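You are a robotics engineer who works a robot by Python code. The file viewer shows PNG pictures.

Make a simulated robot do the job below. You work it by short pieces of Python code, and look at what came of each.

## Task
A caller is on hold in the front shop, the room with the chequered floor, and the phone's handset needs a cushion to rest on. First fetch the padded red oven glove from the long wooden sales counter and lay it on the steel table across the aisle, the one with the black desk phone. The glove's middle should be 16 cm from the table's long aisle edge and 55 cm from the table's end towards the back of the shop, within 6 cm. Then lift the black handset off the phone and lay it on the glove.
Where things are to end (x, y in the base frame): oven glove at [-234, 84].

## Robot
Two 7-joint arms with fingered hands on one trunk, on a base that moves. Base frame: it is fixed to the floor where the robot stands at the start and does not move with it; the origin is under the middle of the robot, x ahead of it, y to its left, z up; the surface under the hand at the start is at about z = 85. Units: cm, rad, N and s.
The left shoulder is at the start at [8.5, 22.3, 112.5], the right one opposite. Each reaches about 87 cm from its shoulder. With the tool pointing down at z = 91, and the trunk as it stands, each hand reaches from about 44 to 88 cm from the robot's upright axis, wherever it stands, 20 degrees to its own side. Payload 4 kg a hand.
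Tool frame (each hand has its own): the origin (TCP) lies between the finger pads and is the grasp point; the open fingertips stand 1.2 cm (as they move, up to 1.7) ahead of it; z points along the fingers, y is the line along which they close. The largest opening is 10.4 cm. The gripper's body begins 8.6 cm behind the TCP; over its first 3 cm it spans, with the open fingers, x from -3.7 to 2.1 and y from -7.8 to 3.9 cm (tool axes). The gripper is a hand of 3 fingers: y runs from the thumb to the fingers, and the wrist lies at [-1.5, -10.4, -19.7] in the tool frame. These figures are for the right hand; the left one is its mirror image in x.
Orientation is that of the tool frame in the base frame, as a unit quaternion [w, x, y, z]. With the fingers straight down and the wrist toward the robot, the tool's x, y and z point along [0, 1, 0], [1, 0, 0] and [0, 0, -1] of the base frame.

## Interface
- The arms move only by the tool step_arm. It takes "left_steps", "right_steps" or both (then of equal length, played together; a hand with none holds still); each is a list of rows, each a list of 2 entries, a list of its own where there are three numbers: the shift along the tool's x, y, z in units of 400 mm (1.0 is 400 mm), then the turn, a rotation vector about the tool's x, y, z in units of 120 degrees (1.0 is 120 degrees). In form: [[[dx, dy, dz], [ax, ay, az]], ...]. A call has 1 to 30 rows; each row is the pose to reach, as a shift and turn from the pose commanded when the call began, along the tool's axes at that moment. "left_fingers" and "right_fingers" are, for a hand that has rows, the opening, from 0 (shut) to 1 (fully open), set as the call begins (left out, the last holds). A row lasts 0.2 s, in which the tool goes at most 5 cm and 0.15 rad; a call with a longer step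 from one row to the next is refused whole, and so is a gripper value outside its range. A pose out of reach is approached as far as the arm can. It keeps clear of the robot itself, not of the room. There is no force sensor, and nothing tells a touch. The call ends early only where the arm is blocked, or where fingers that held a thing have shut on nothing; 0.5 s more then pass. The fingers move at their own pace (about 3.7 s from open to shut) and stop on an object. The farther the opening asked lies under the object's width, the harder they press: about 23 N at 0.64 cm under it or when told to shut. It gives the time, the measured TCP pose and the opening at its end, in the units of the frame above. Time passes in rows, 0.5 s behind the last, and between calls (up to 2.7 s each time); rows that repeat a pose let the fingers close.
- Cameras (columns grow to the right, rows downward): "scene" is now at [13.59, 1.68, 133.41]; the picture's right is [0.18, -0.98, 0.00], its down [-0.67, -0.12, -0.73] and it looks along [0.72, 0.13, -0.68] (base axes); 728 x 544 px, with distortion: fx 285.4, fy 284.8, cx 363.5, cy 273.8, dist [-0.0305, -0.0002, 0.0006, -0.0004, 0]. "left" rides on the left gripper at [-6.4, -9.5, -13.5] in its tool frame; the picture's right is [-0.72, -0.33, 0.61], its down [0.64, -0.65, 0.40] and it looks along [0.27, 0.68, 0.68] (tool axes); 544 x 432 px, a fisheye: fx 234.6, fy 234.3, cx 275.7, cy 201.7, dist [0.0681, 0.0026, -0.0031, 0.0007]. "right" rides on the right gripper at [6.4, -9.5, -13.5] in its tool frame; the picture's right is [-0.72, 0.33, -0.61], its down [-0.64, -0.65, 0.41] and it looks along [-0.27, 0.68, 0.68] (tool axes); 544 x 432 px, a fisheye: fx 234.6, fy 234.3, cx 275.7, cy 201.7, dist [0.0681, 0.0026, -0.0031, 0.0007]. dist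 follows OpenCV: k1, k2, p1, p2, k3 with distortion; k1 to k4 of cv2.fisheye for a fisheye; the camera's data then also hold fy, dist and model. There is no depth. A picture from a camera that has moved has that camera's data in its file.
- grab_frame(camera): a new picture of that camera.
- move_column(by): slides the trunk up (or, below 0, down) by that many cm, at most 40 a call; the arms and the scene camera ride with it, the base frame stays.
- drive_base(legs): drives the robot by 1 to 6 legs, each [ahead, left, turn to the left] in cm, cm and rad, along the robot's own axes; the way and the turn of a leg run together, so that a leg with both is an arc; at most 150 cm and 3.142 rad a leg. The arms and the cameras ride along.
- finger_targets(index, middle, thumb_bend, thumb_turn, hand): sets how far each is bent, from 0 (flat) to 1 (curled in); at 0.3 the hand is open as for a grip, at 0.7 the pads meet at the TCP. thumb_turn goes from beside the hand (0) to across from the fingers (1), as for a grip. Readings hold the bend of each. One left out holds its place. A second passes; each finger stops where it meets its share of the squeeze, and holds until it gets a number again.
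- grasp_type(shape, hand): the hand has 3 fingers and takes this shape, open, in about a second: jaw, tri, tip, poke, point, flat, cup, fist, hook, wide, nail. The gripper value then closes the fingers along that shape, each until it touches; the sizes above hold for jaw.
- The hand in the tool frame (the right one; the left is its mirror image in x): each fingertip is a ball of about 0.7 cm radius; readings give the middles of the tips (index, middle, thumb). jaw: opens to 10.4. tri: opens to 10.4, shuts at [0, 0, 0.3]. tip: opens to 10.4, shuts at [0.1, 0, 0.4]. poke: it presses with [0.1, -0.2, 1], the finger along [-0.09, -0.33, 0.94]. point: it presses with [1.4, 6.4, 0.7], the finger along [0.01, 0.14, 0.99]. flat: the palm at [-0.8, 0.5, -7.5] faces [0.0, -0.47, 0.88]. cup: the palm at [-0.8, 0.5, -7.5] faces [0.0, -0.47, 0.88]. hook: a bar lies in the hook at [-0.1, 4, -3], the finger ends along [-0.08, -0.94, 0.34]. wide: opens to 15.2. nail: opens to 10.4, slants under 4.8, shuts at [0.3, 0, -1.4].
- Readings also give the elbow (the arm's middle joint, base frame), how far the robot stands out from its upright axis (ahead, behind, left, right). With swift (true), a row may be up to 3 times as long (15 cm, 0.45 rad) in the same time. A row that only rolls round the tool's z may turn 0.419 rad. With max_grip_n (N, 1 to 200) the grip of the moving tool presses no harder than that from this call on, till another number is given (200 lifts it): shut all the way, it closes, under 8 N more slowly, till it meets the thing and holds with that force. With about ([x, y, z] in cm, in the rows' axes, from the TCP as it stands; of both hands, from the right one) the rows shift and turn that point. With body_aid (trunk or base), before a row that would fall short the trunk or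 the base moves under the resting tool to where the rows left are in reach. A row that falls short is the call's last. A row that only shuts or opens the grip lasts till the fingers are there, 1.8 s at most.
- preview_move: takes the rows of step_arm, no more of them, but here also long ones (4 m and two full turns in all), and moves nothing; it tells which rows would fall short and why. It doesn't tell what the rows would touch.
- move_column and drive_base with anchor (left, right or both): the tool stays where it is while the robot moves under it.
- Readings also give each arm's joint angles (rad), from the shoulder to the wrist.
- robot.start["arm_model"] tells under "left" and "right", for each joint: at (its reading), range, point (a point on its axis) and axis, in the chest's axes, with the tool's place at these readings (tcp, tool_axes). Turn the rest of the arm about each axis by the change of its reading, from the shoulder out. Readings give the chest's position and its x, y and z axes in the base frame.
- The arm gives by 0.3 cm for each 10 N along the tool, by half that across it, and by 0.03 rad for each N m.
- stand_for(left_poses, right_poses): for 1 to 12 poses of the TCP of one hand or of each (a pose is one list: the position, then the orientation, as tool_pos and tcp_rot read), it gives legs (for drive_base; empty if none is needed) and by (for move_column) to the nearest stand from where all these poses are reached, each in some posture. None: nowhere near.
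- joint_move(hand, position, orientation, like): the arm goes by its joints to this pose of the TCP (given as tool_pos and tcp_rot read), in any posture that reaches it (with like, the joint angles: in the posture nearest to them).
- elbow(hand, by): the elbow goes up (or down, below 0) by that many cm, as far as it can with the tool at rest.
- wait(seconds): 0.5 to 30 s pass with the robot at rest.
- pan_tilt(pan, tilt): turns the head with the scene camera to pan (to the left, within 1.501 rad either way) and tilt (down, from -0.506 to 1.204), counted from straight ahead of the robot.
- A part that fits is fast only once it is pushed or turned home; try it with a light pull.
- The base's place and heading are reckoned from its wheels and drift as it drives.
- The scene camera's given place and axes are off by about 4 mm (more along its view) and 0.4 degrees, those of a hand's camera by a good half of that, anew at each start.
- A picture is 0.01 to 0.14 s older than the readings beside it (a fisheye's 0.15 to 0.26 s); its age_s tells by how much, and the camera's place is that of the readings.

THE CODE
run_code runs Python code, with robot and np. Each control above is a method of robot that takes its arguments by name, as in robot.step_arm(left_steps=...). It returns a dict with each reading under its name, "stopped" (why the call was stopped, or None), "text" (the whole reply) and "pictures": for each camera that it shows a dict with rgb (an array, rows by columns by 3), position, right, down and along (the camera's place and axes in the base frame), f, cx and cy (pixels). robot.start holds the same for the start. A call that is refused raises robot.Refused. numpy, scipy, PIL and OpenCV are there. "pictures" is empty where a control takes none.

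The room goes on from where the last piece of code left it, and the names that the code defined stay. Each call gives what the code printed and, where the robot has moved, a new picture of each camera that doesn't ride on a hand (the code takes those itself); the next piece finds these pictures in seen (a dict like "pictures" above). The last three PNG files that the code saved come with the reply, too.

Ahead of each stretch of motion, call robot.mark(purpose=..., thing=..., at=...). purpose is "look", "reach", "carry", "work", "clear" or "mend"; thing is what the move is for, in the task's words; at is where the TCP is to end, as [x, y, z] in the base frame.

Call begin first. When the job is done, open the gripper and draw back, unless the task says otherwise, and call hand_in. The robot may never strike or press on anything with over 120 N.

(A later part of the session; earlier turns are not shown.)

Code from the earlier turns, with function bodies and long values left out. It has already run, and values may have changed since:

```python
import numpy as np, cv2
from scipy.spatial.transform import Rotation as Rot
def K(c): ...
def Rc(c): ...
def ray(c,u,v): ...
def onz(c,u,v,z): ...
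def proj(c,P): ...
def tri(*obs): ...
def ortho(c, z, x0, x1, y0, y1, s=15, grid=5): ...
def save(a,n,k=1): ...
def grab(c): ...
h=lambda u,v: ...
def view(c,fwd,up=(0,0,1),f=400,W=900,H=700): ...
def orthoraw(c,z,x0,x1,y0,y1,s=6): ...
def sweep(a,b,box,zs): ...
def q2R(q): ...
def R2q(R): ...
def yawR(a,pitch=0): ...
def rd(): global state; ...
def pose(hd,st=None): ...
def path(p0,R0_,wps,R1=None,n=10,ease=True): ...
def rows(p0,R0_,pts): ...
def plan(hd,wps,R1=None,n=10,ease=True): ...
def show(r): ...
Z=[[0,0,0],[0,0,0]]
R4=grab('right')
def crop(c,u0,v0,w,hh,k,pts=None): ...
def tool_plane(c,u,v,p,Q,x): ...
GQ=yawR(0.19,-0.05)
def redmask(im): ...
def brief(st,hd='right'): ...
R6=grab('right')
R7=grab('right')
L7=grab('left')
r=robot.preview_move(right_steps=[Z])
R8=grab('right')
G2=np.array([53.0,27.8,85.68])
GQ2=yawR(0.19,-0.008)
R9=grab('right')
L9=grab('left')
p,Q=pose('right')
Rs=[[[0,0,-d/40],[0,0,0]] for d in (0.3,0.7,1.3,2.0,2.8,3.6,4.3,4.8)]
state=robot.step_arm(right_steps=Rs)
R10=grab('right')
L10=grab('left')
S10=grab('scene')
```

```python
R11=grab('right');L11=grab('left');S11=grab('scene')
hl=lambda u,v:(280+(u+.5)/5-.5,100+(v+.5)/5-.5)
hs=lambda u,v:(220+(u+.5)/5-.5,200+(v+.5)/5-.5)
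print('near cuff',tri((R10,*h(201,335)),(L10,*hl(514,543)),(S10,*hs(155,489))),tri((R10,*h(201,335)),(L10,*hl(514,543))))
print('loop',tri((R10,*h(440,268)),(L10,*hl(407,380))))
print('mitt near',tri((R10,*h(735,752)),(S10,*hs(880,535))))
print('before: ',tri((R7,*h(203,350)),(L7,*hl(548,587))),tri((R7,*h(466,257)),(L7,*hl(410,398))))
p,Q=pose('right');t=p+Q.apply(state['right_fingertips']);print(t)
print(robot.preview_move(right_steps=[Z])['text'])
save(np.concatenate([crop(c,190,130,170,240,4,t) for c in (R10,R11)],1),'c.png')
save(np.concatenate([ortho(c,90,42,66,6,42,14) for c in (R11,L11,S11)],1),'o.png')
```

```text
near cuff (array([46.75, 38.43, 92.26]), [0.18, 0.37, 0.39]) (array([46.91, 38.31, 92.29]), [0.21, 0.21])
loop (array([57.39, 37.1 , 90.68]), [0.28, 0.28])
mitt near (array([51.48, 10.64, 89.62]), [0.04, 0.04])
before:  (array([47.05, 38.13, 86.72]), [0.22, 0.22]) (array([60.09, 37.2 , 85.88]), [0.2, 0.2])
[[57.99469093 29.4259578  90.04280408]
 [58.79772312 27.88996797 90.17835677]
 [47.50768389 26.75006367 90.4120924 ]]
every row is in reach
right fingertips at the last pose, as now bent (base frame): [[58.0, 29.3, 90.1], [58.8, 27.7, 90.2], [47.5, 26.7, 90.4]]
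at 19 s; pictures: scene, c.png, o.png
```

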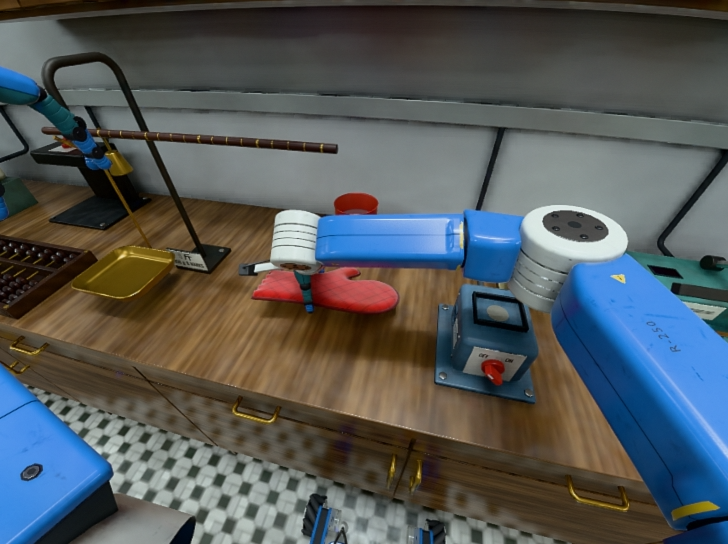

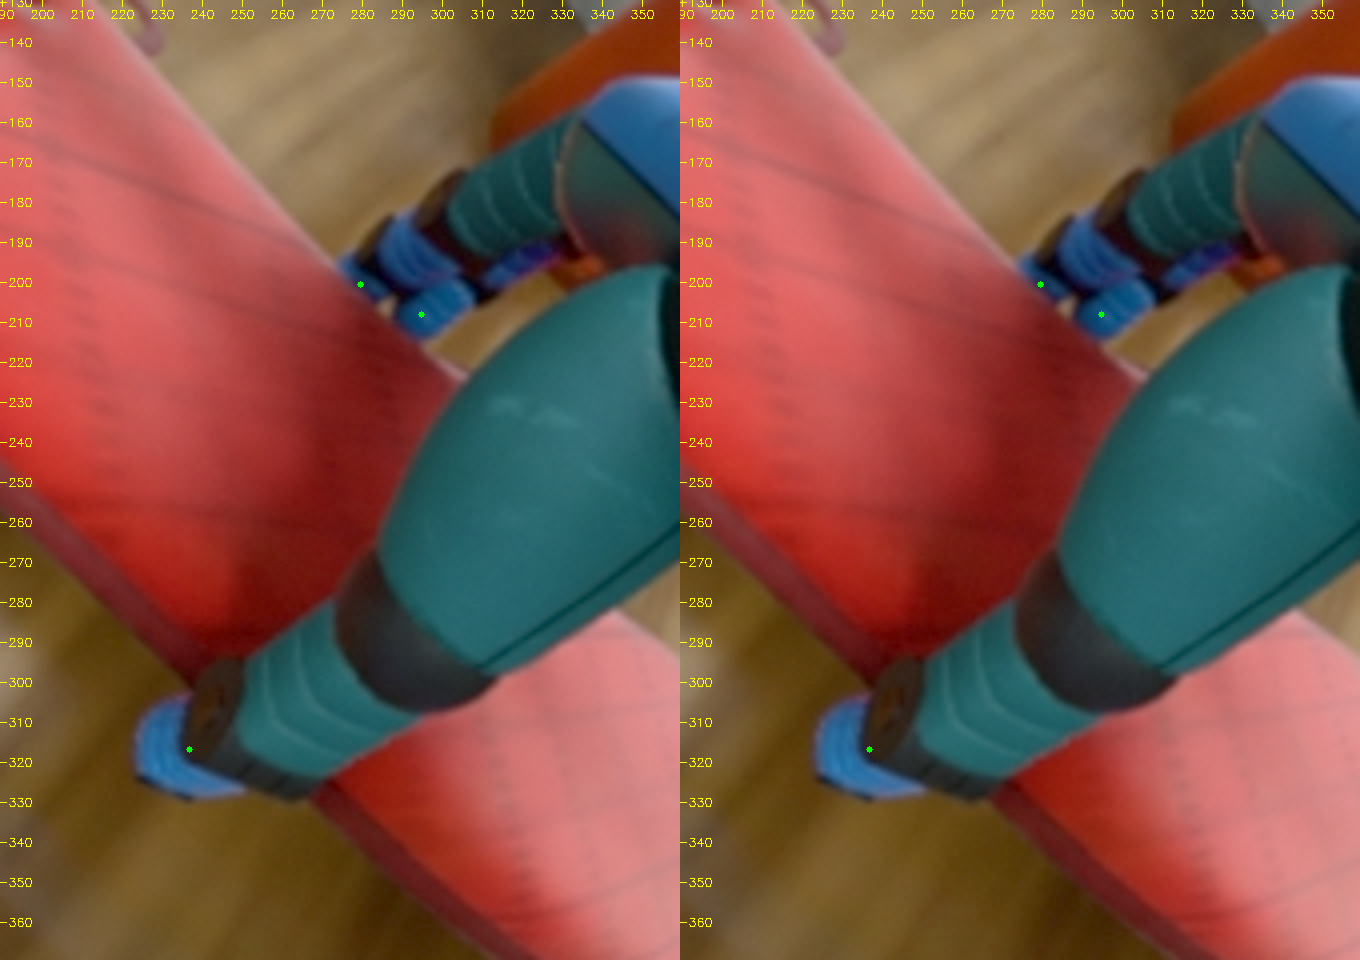

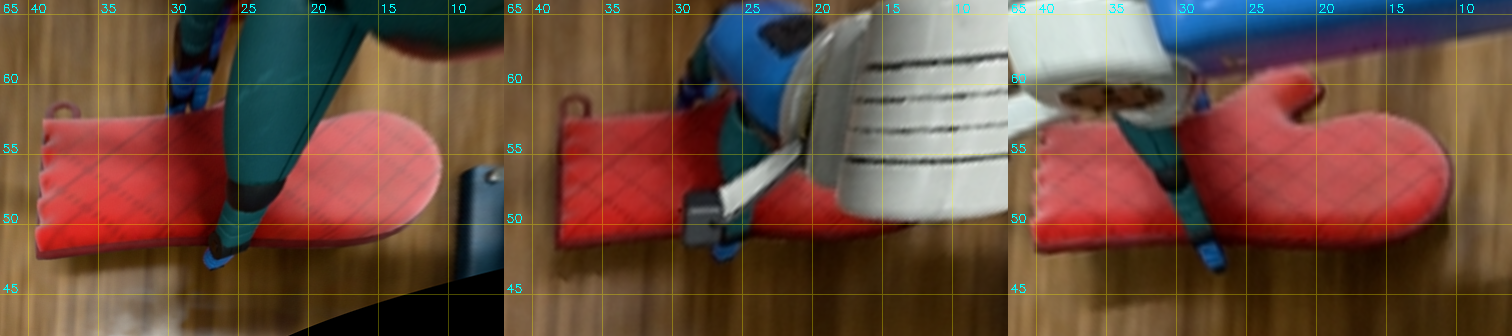

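```python
robot.mark(purpose='look',thing='steel table',at=[53,27.8,90.5])
state=robot.pan_tilt(pan=1.5,tilt=0.6);brief(state)
S12=grab('scene');R12=grab('right')
save(S12['rgb'],'s.png',2)
save(np.concatenate([R11['rgb'],R12['rgb']],1),'c.png',1.5)
```

```text
{'stopped': None, 'time': 21.1, 'right_tool_pos': [53.12, 27.74, 90.52], 'right_tcp_rot': [0.003, 0.637, 0.771, 0.003], 'right_width': 9.02, 'right_shape': 'wide', 'right_bend': [0.41, 0.36, 0.34, 0.99], 'right_fingertips': [[0.62, 4.31, 0.47], [-1.08, 5.06, 0.43], [-0.06, -5.09, 0.44]], 'right_joint angles': [1.597, 0.225, -1.372, 1.522, -2.218, 1.393, -1.634], 'right_elbow': [40.81, -7.85, 113.54], 'robot x, y, heading': [-0.13, 8.26, 0.004], 'stands out': [60.7, 30.7, 56.2, 31.0]}
at 21 s; pictures: scene, s.png, c.png
```

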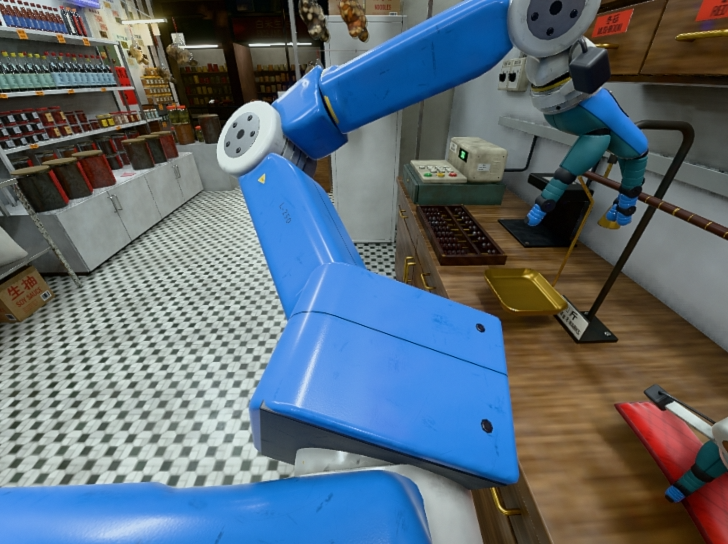

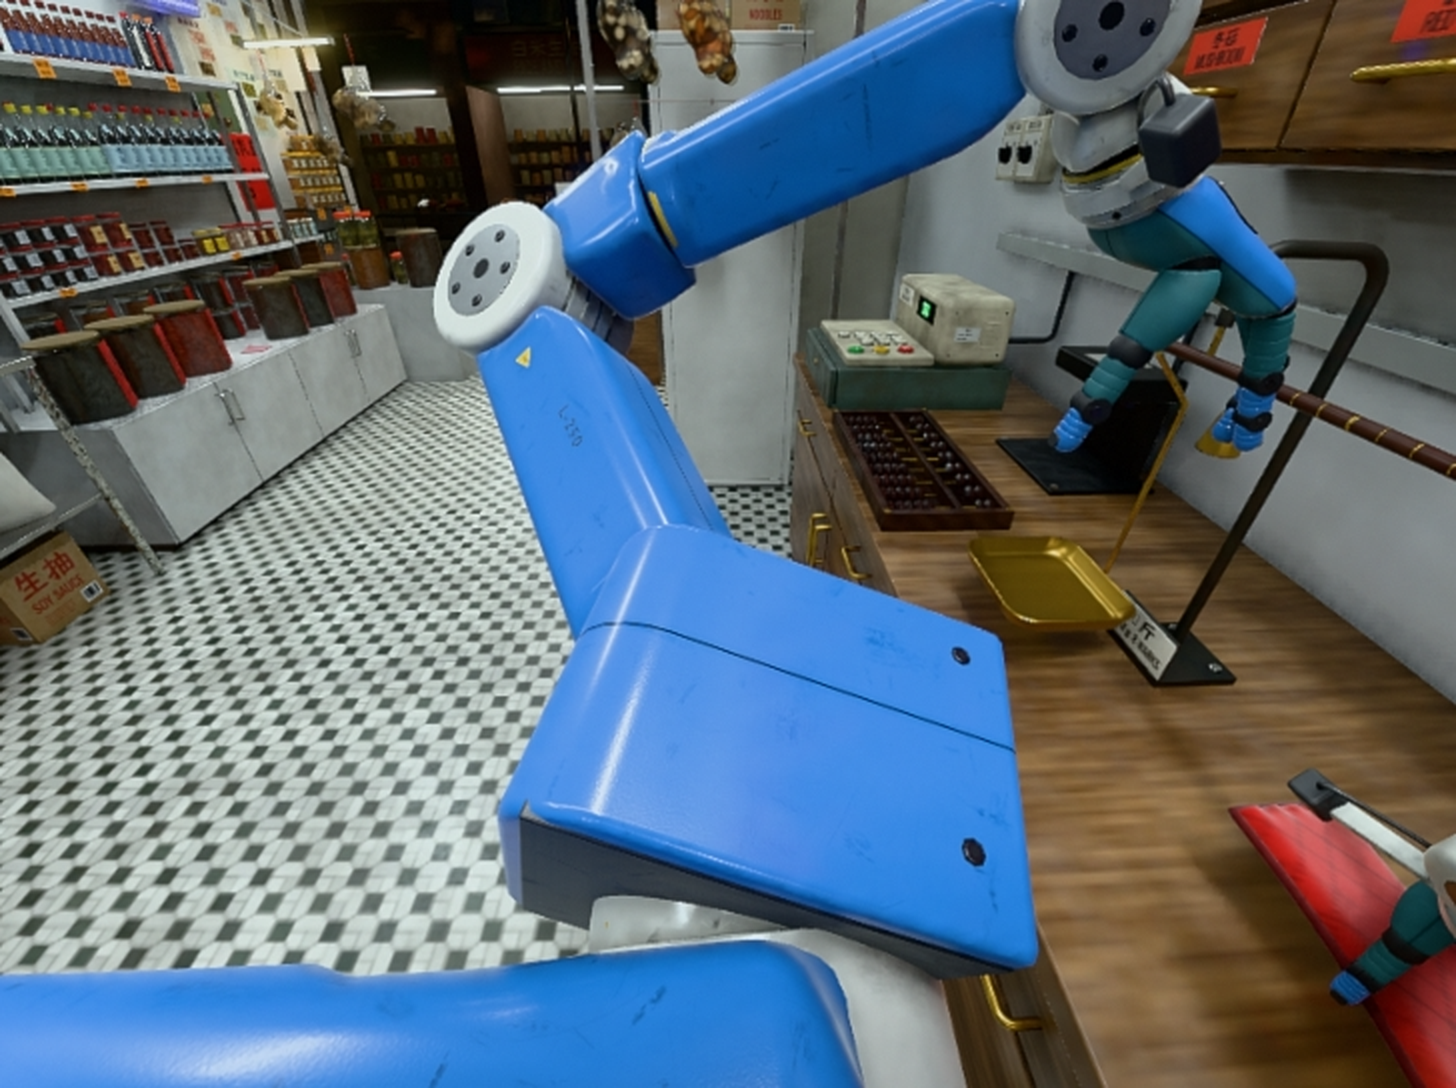

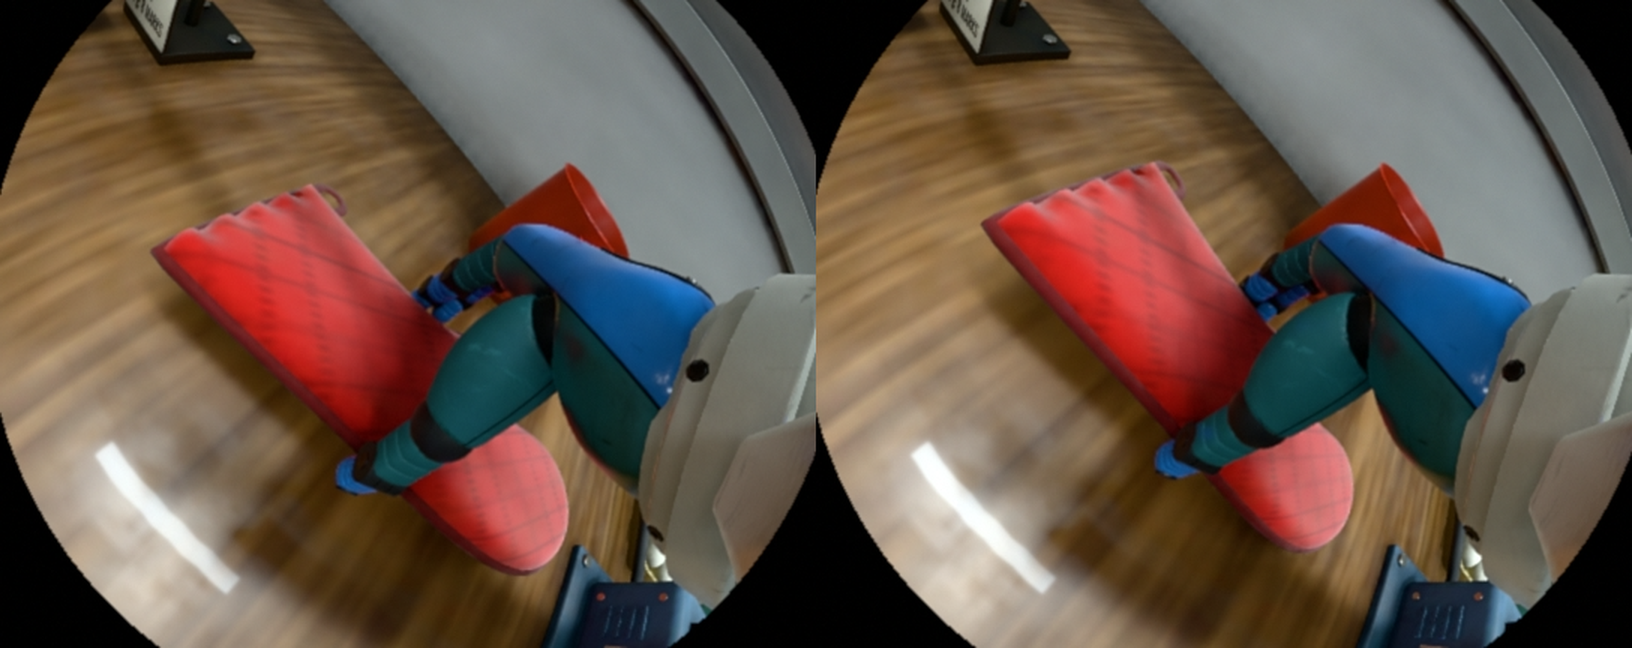

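```python
L12=grab('left')
robot.mark(purpose='carry',thing='oven glove',at=[47,27.8,95])
Rs=plan('right',[[50.5,27.8,92.5],[47,27.8,95]],None,7)
print(robot.preview_move(right_steps=Rs)['text'])
print('rack foot',onz(S12,*h(160,573),0),'box',onz(S12,*h(105,595),0),onz(S12,*h(45,642),0),'cab',onz(S12,*h(180,548),0),onz(S12,*h(405,380),0))
print('floor seen',onz(S12,*h(2,970),0),onz(S12,*h(2,660),0),onz(S12,*h(500,960),0))
R13=grab('right')
save(np.concatenate([R12['rgb'],R13['rgb']],1),'c.png',1.5)
save(np.concatenate([L11['rgb'][100:280,320:480],L12['rgb'][100:280,320:480]],1),'left.png',5)
print('cuff',tri((R12,(981-816)/1.5,222/1.5),(S12,*h(1228,808))))
```

```text
every row is in reach
right fingertips at the last pose, as now bent (base frame): [[51.2, 29.2, 94.5], [52.2, 27.7, 94.7], [41.9, 26.8, 94.6]]
rack foot [-211.00585778  212.50771262    0.        ] box [-222.88241553  199.1138867     0.        ] [-223.43598582  172.88287059    0.        ] cab [-215.71233812  230.84334937    0.        ] [-206.03152834  454.01275268    0.        ]
floor seen [-142.3433758    69.12283533    0.        ] [-231.22651667  164.43900652    0.        ] [-37.56290511  67.50874704   0.        ]
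cuff (array([48.21, 39.6 , 91.47]), [0.24, 0.24])
at 21 s; pictures: scene, c.png, left.png
```

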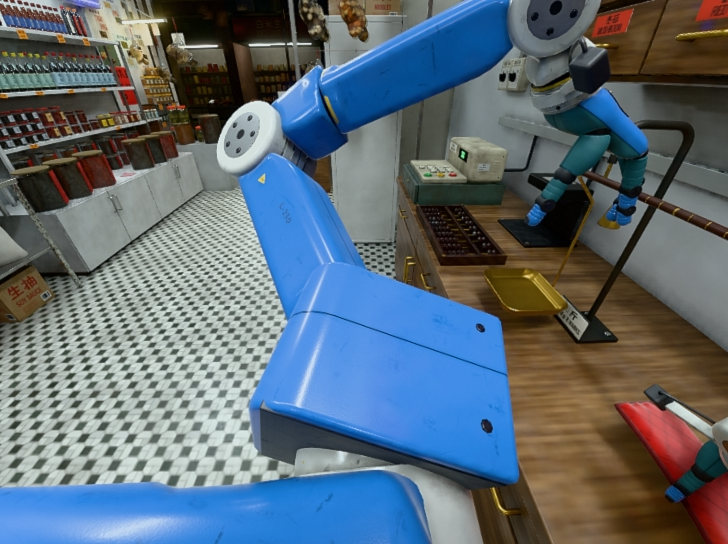

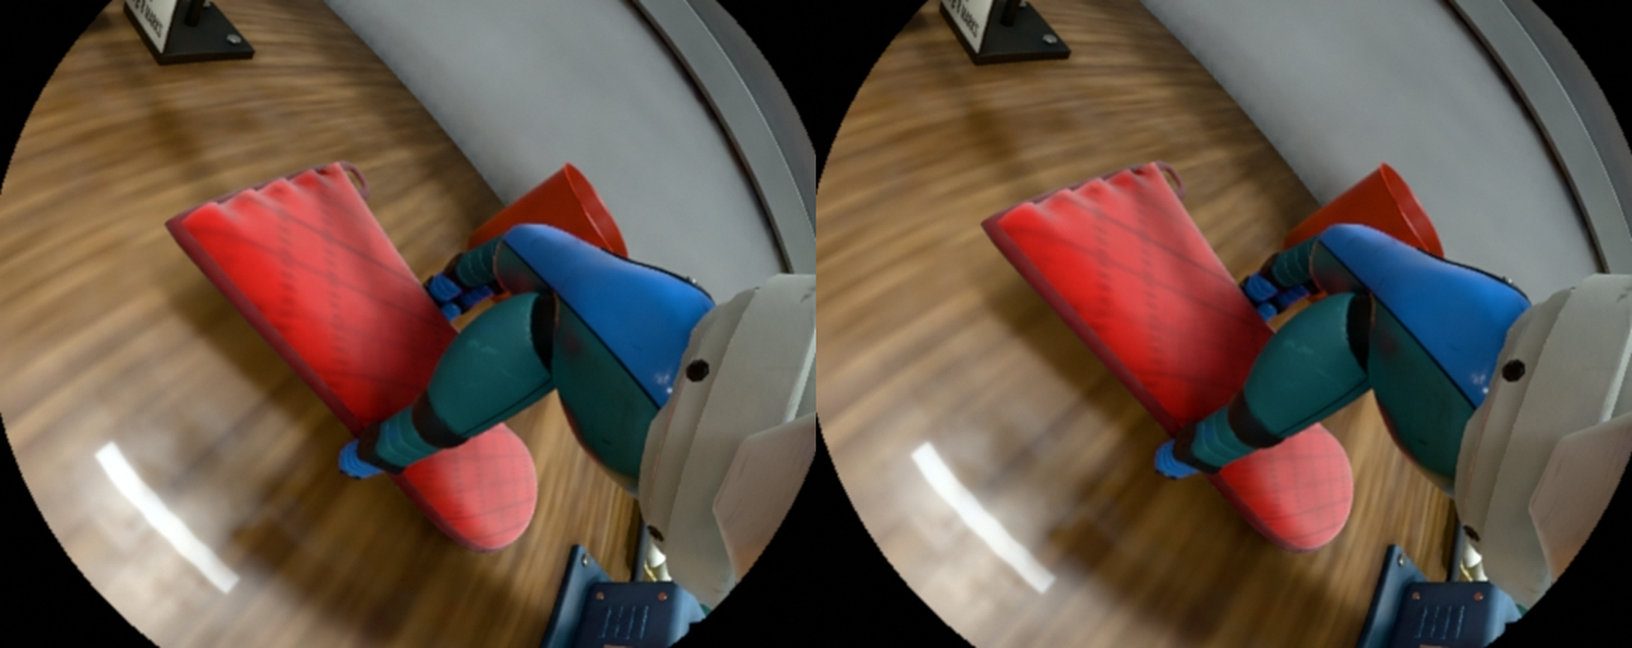

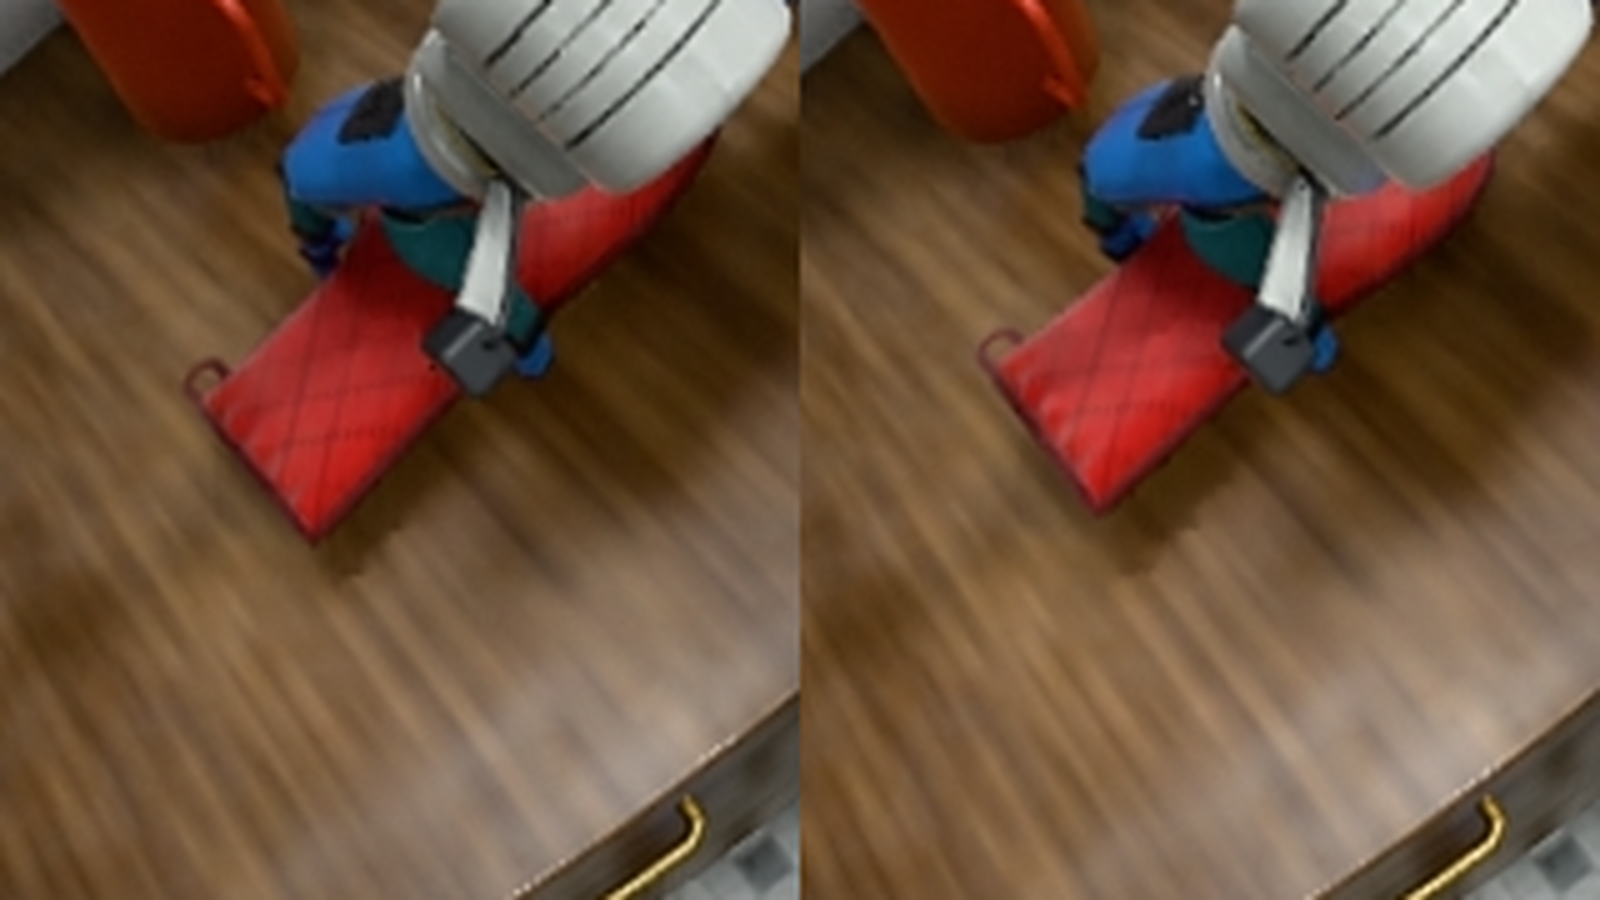

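```python
state=robot.step_arm(right_steps=Rs);brief(state)
R14=grab('right');L14=grab('left')
save(np.concatenate([R13['rgb'],R14['rgb']],1),'c.png',1.5)
save(L14['rgb'][100:300,320:540],'left.png',5)
```

```text
{'stopped': None, 'time': 23.0, 'right_tool_pos': [46.91, 27.68, 95.09], 'right_tcp_rot': [0.003, 0.637, 0.771, 0.003], 'right_width': 9.22, 'right_shape': 'wide', 'right_bend': [0.35, 0.35, 0.35, 0.98], 'right_fingertips': [[0.58, 5.25, 0.43], [-1.07, 5.32, 0.35], [-0.03, -5.4, 0.29]], 'right_joint angles': [1.674, 0.248, -1.309, 1.71, -2.15, 1.543, -1.515], 'right_elbow': [40.39, -7.91, 116.37], 'robot x, y, heading': [-0.13, 8.26, 0.004], 'stands out': [54.6, 30.7, 56.2, 31.2]}
at 23 s; pictures: scene, c.png, left.png
```

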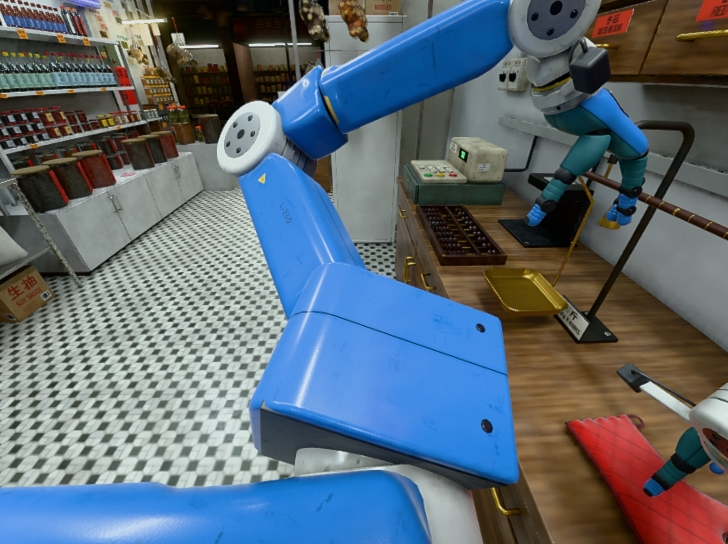

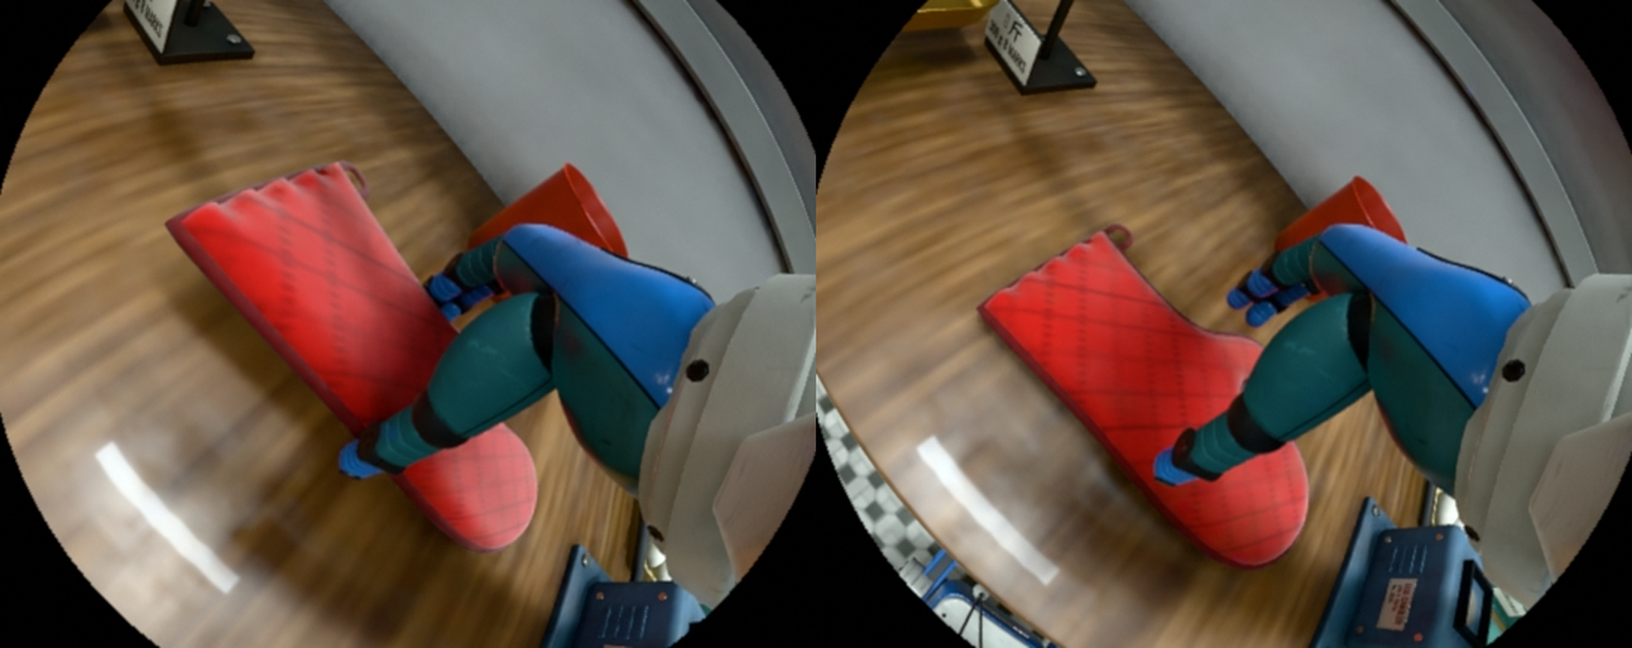

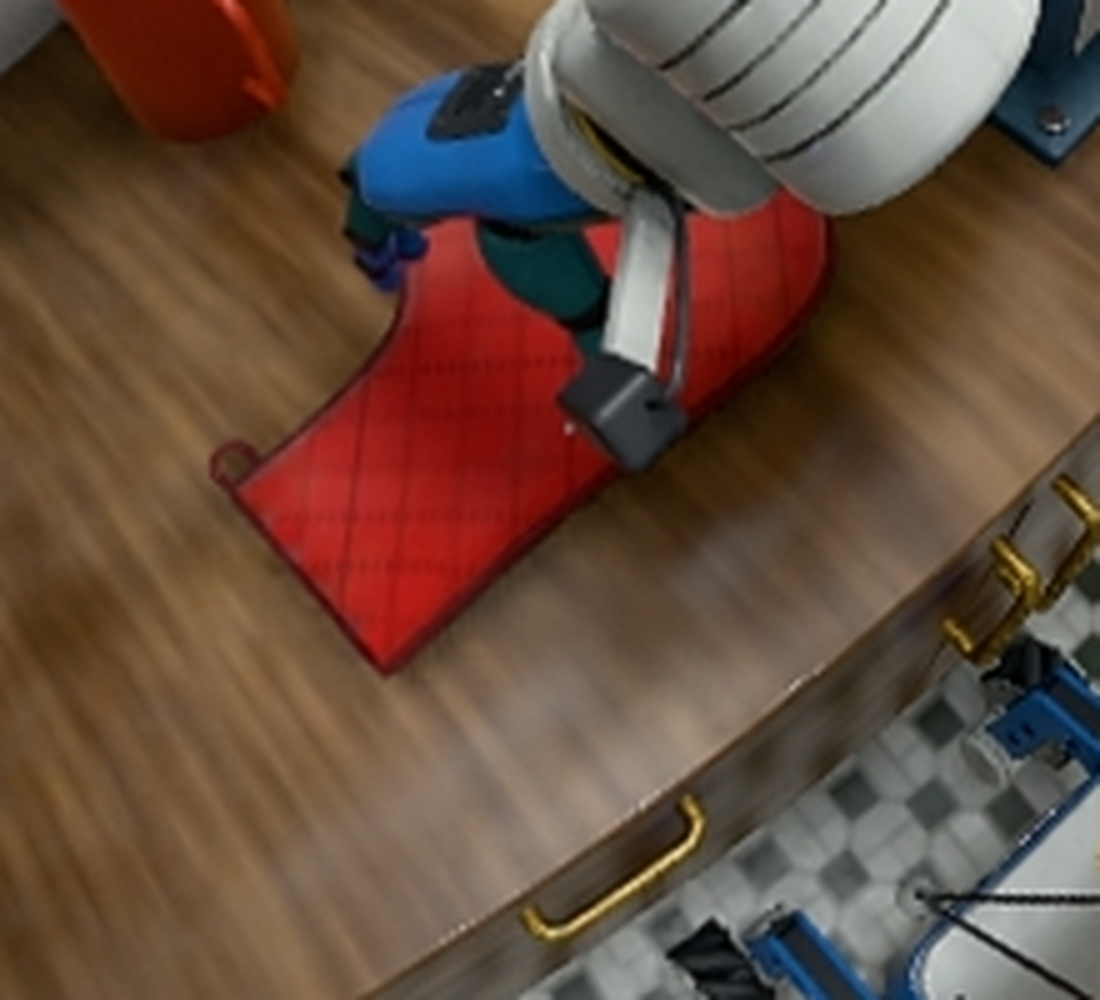

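```python
robot.mark(purpose='mend',thing='oven glove',at=[47.5,28.5,85.7])
state=robot.pan_tilt(pan=0.15,tilt=0.65);brief(state)
R15=grab('right');L15=grab('left');S15=grab('scene')
save(np.concatenate([ortho(c,86.5,34,64,6,44,14) for c in (R15,L15,S15)],1),'o.png')
```

```text
{'stopped': None, 'time': 24.9, 'right_tool_pos': [46.92, 27.7, 95.08], 'right_tcp_rot': [0.003, 0.637, 0.771, 0.003], 'right_width': 9.22, 'right_shape': 'wide', 'right_bend': [0.35, 0.35, 0.35, 0.98], 'right_fingertips': [[0.58, 5.25, 0.43], [-1.07, 5.32, 0.35], [-0.03, -5.4, 0.29]], 'right_joint angles': [1.674, 0.248, -1.309, 1.71, -2.15, 1.543, -1.515], 'right_elbow': [40.39, -7.91, 116.37], 'robot x, y, heading': [-0.12, 8.26, 0.004], 'stands out': [54.6, 30.7, 56.2, 31.2]}
at 25 s; pictures: scene, o.png
```

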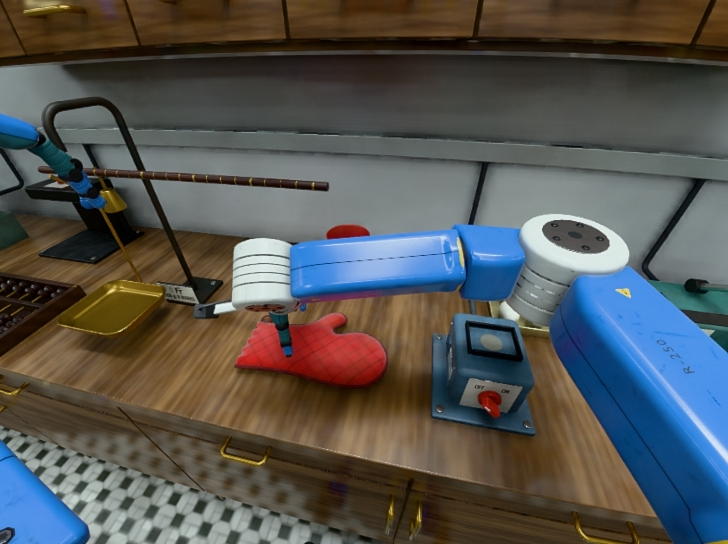

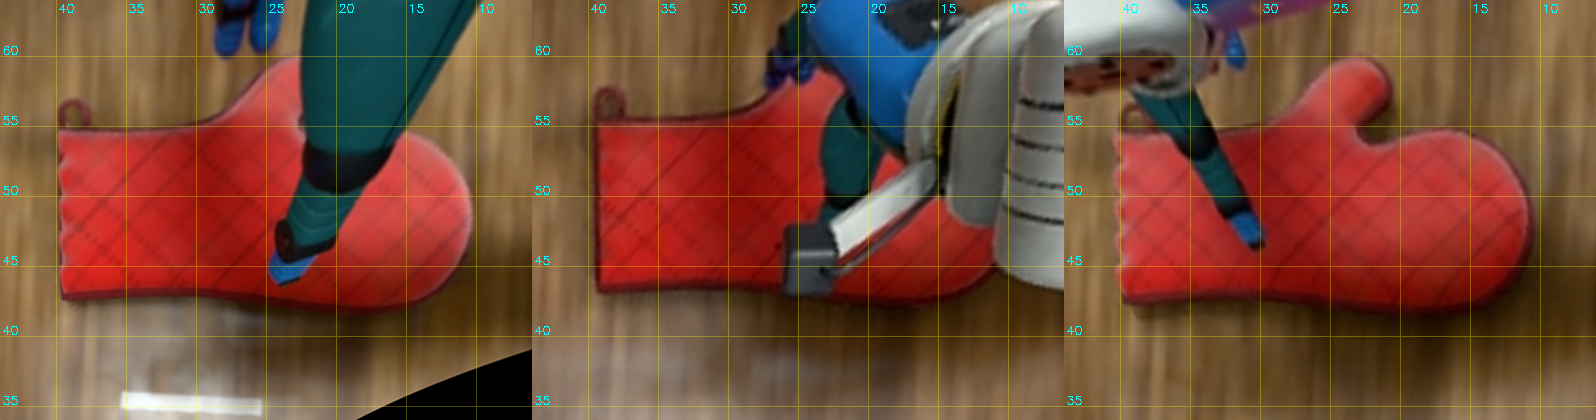

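```python
G3=np.array([48.85,28.9,85.75]);GQ3=Rot.from_rotvec(0.09*np.array([np.cos(.19),np.sin(.19),0]))*yawR(0.19,-0.015)
Rs=plan('right',[[48.4,28.6,90.5],G3],GQ3,11)
pv=robot.preview_move(right_steps=Rs);print(pv['text'])
assert 'every row is in reach' in pv['text']
state=robot.step_arm(right_steps=Rs,right_fingers=1.0);brief(state)
R16=grab('right')
m0=redmask(ortho(R15,86.5,40,58,31,43,10,grid=1000));m1=redmask(ortho(R16,86.5,40,58,31,43,10,grid=1000))
iou=(m0&m1).sum()/(m0|m1).sum();print('overlap',iou)
def up(hd,ds):
    _,Q=pose(hd);return [[(Q.inv().apply([0,0,d])/40).tolist(),[0,0,0]] for d in ds]
if iou>0.85 and state['right_width']>14.5:
    state=robot.step_arm(right_steps=up('right',[0,0,0,0,.05,.15,.3,.45,.6,.72,.84,.95,1.05,1.12,1.2]),right_fingers=0.0);brief(state)
R17=grab('right');L17=grab('left');S17=grab('scene')
save(R17['rgb'],'right.png',2);save(L17['rgb'][100:300,320:540],'left.png',5)
p,Q=pose('right');print(p+Q.apply(state['right_fingertips']))
```

```text
every row is in reach
right fingertips at the last pose, as now bent (base frame): [[53.9, 30.6, 85.4], [54.3, 29.0, 85.3], [43.6, 28.0, 85.3]]
{'stopped': None, 'time': 27.4, 'right_tool_pos': [48.87, 28.94, 85.63], 'right_tcp_rot': [-0.029, 0.635, 0.771, 0.033], 'right_width': 15.21, 'right_shape': 'wide', 'right_bend': [0.14, 0.16, 0.0, 1.0], 'right_fingertips': [[0.58, 8.24, -1.34], [-1.12, 8.41, -1.28], [-0.01, -8.38, -1.5]], 'right_joint angles': [1.504, 0.201, -1.438, 1.63, -2.351, 1.353, -1.452], 'right_elbow': [40.81, -8.19, 110.54], 'robot x, y, heading': [-0.13, 8.26, 0.004], 'stands out': [58.8, 30.7, 56.1, 30.9]}
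overlap 0.9434233199310741
{'stopped': None, 'time': 31.8, 'right_tool_pos': [48.88, 28.95, 86.83], 'right_tcp_rot': [-0.029, 0.635, 0.771, 0.033], 'right_width': 10.45, 'right_shape': 'wide', 'right_bend': [0.36, 0.33, 0.38, 0.97], 'right_fingertips': [[0.58, 4.88, 0.63], [-1.13, 5.48, 0.49], [0.02, -6.06, 0.03]], 'right_joint angles': [1.524, 0.211, -1.421, 1.641, -2.328, 1.367, -1.457], 'right_elbow': [40.62, -8.11, 111.09], 'robot x, y, heading': [-0.12, 8.26, 0.004], 'stands out': [56.7, 30.7, 56.1, 30.9]}
[[53.55676117 30.50462147 86.32131833]
 [54.47357853 28.93518021 86.32102097]
 [42.92831296 27.81445176 86.71663532]]
at 32 s; pictures: scene, right.png, left.png
```

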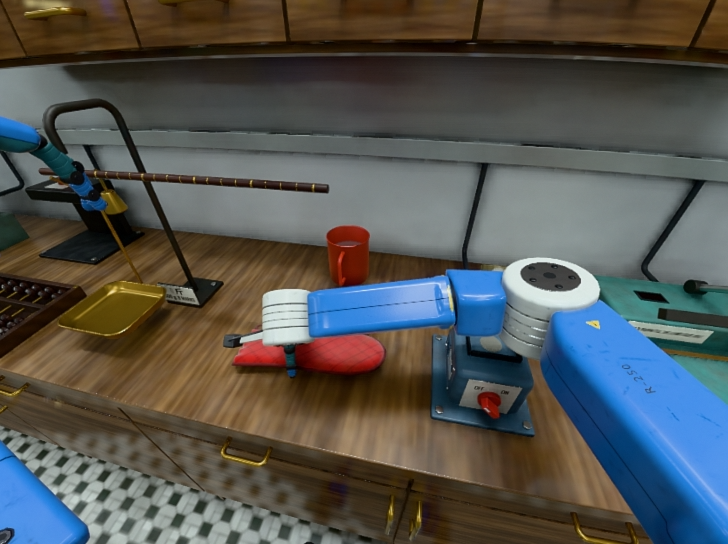

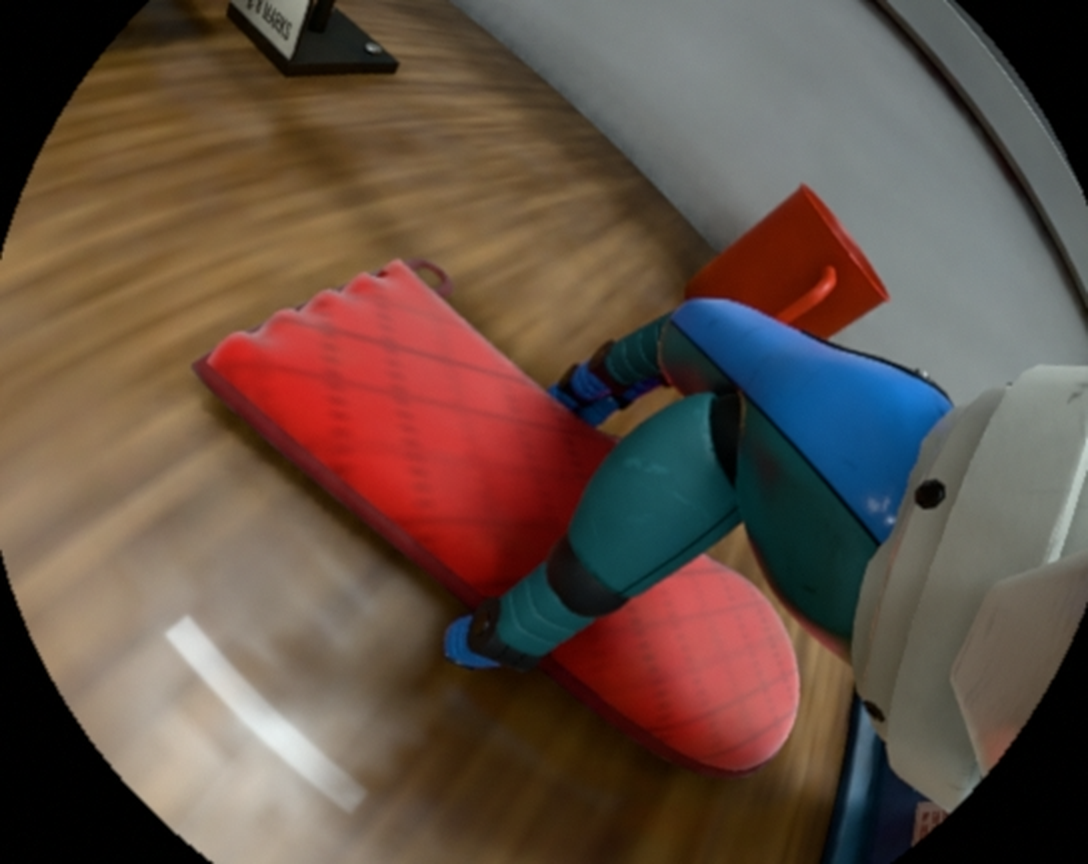

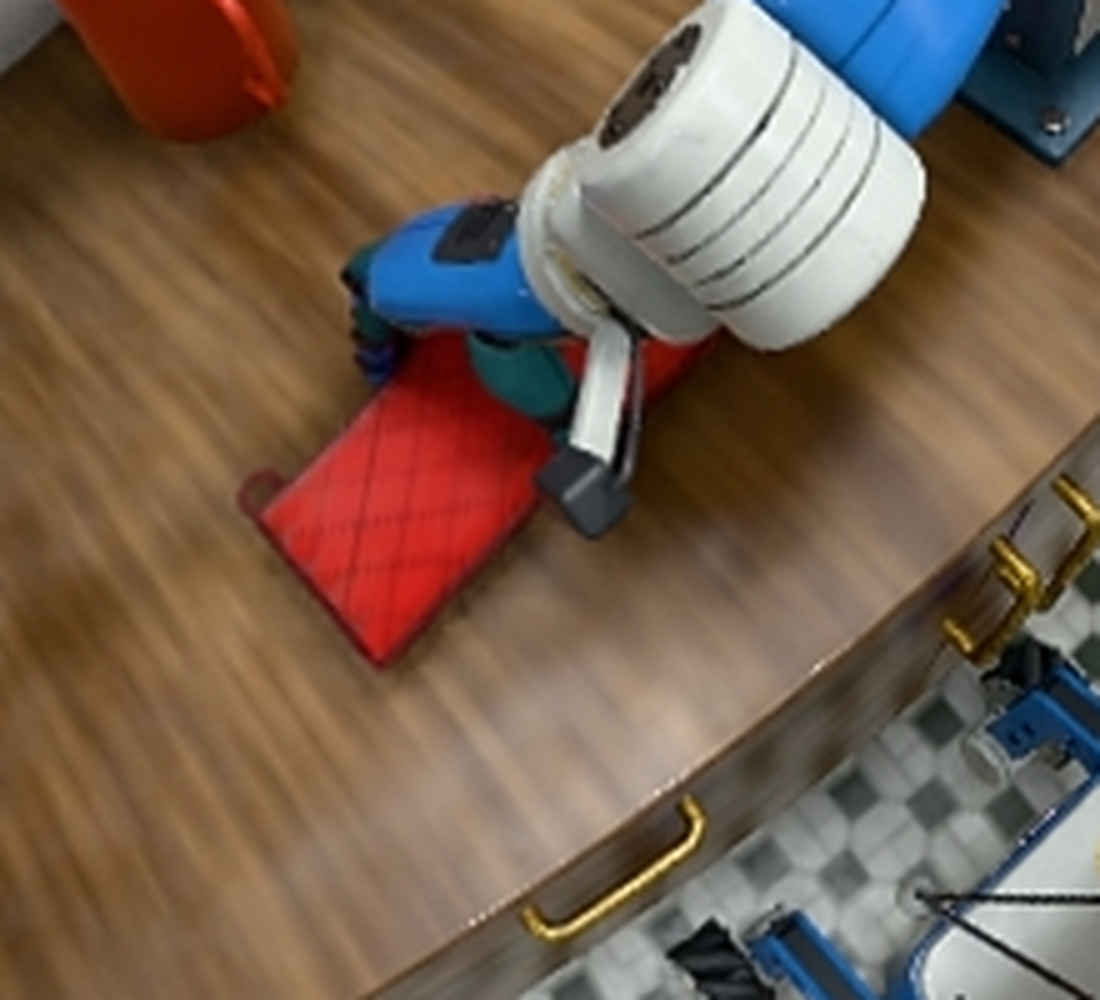

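```python
robot.mark(purpose='carry',thing='oven glove',at=[48.9,28.9,90])
state=robot.step_arm(right_steps=up('right',[.3,.9,1.6,2.3,2.9,3.2]));brief(state)
ims=[R17['rgb'],grab('right')['rgb']]
for i in range(2):
    state=robot.wait(seconds=1.2);print(state['time'],state['right_width'],state['right_fingertips'],state['right_bend'],state['stopped'])
    ims.append(grab('right')['rgb'])
    if state['right_width']<3: break
while len(ims)<4: ims.append(ims[-1])
save(np.concatenate([np.concatenate(ims[:2],1),np.concatenate(ims[2:],1)],0),'c.png',1.4)
R18=grab('right');L18=grab('left');S18=grab('scene');save(L18['rgb'][100:300,320:540],'left.png',4);save(S18['rgb'][260:400,200:420],'d.png',5)
```

```text
{'stopped': None, 'time': 33.5, 'right_tool_pos': [48.73, 29.09, 90.11], 'right_tcp_rot': [-0.029, 0.635, 0.771, 0.033], 'right_width': 8.65, 'right_shape': 'wide', 'right_bend': [0.43, 0.38, 0.34, 0.98], 'right_fingertips': [[0.52, 4.13, 0.49], [-1.14, 4.93, 0.35], [0.09, -5.34, 0.3]], 'right_joint angles': [1.569, 0.232, -1.375, 1.662, -2.272, 1.4, -1.478], 'right_elbow': [40.7, -8.55, 112.76], 'robot x, y, heading': [-0.13, 8.26, 0.004], 'stands out': [56.5, 30.7, 56.1, 31.0]}
34.7 8.32 [[0.62, 3.8, 0.41], [-1.12, 4.58, 0.33], [0.01, -4.93, 0.47]] [0.45, 0.4, 0.35, 0.98] None
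35.9 8.11 [[0.53, 3.75, 0.49], [-1.06, 4.61, 0.54], [0.07, -4.73, 0.34]] [0.46, 0.41, 0.36, 0.98] None
at 36 s; pictures: scene, c.png, left.png, d.png
```

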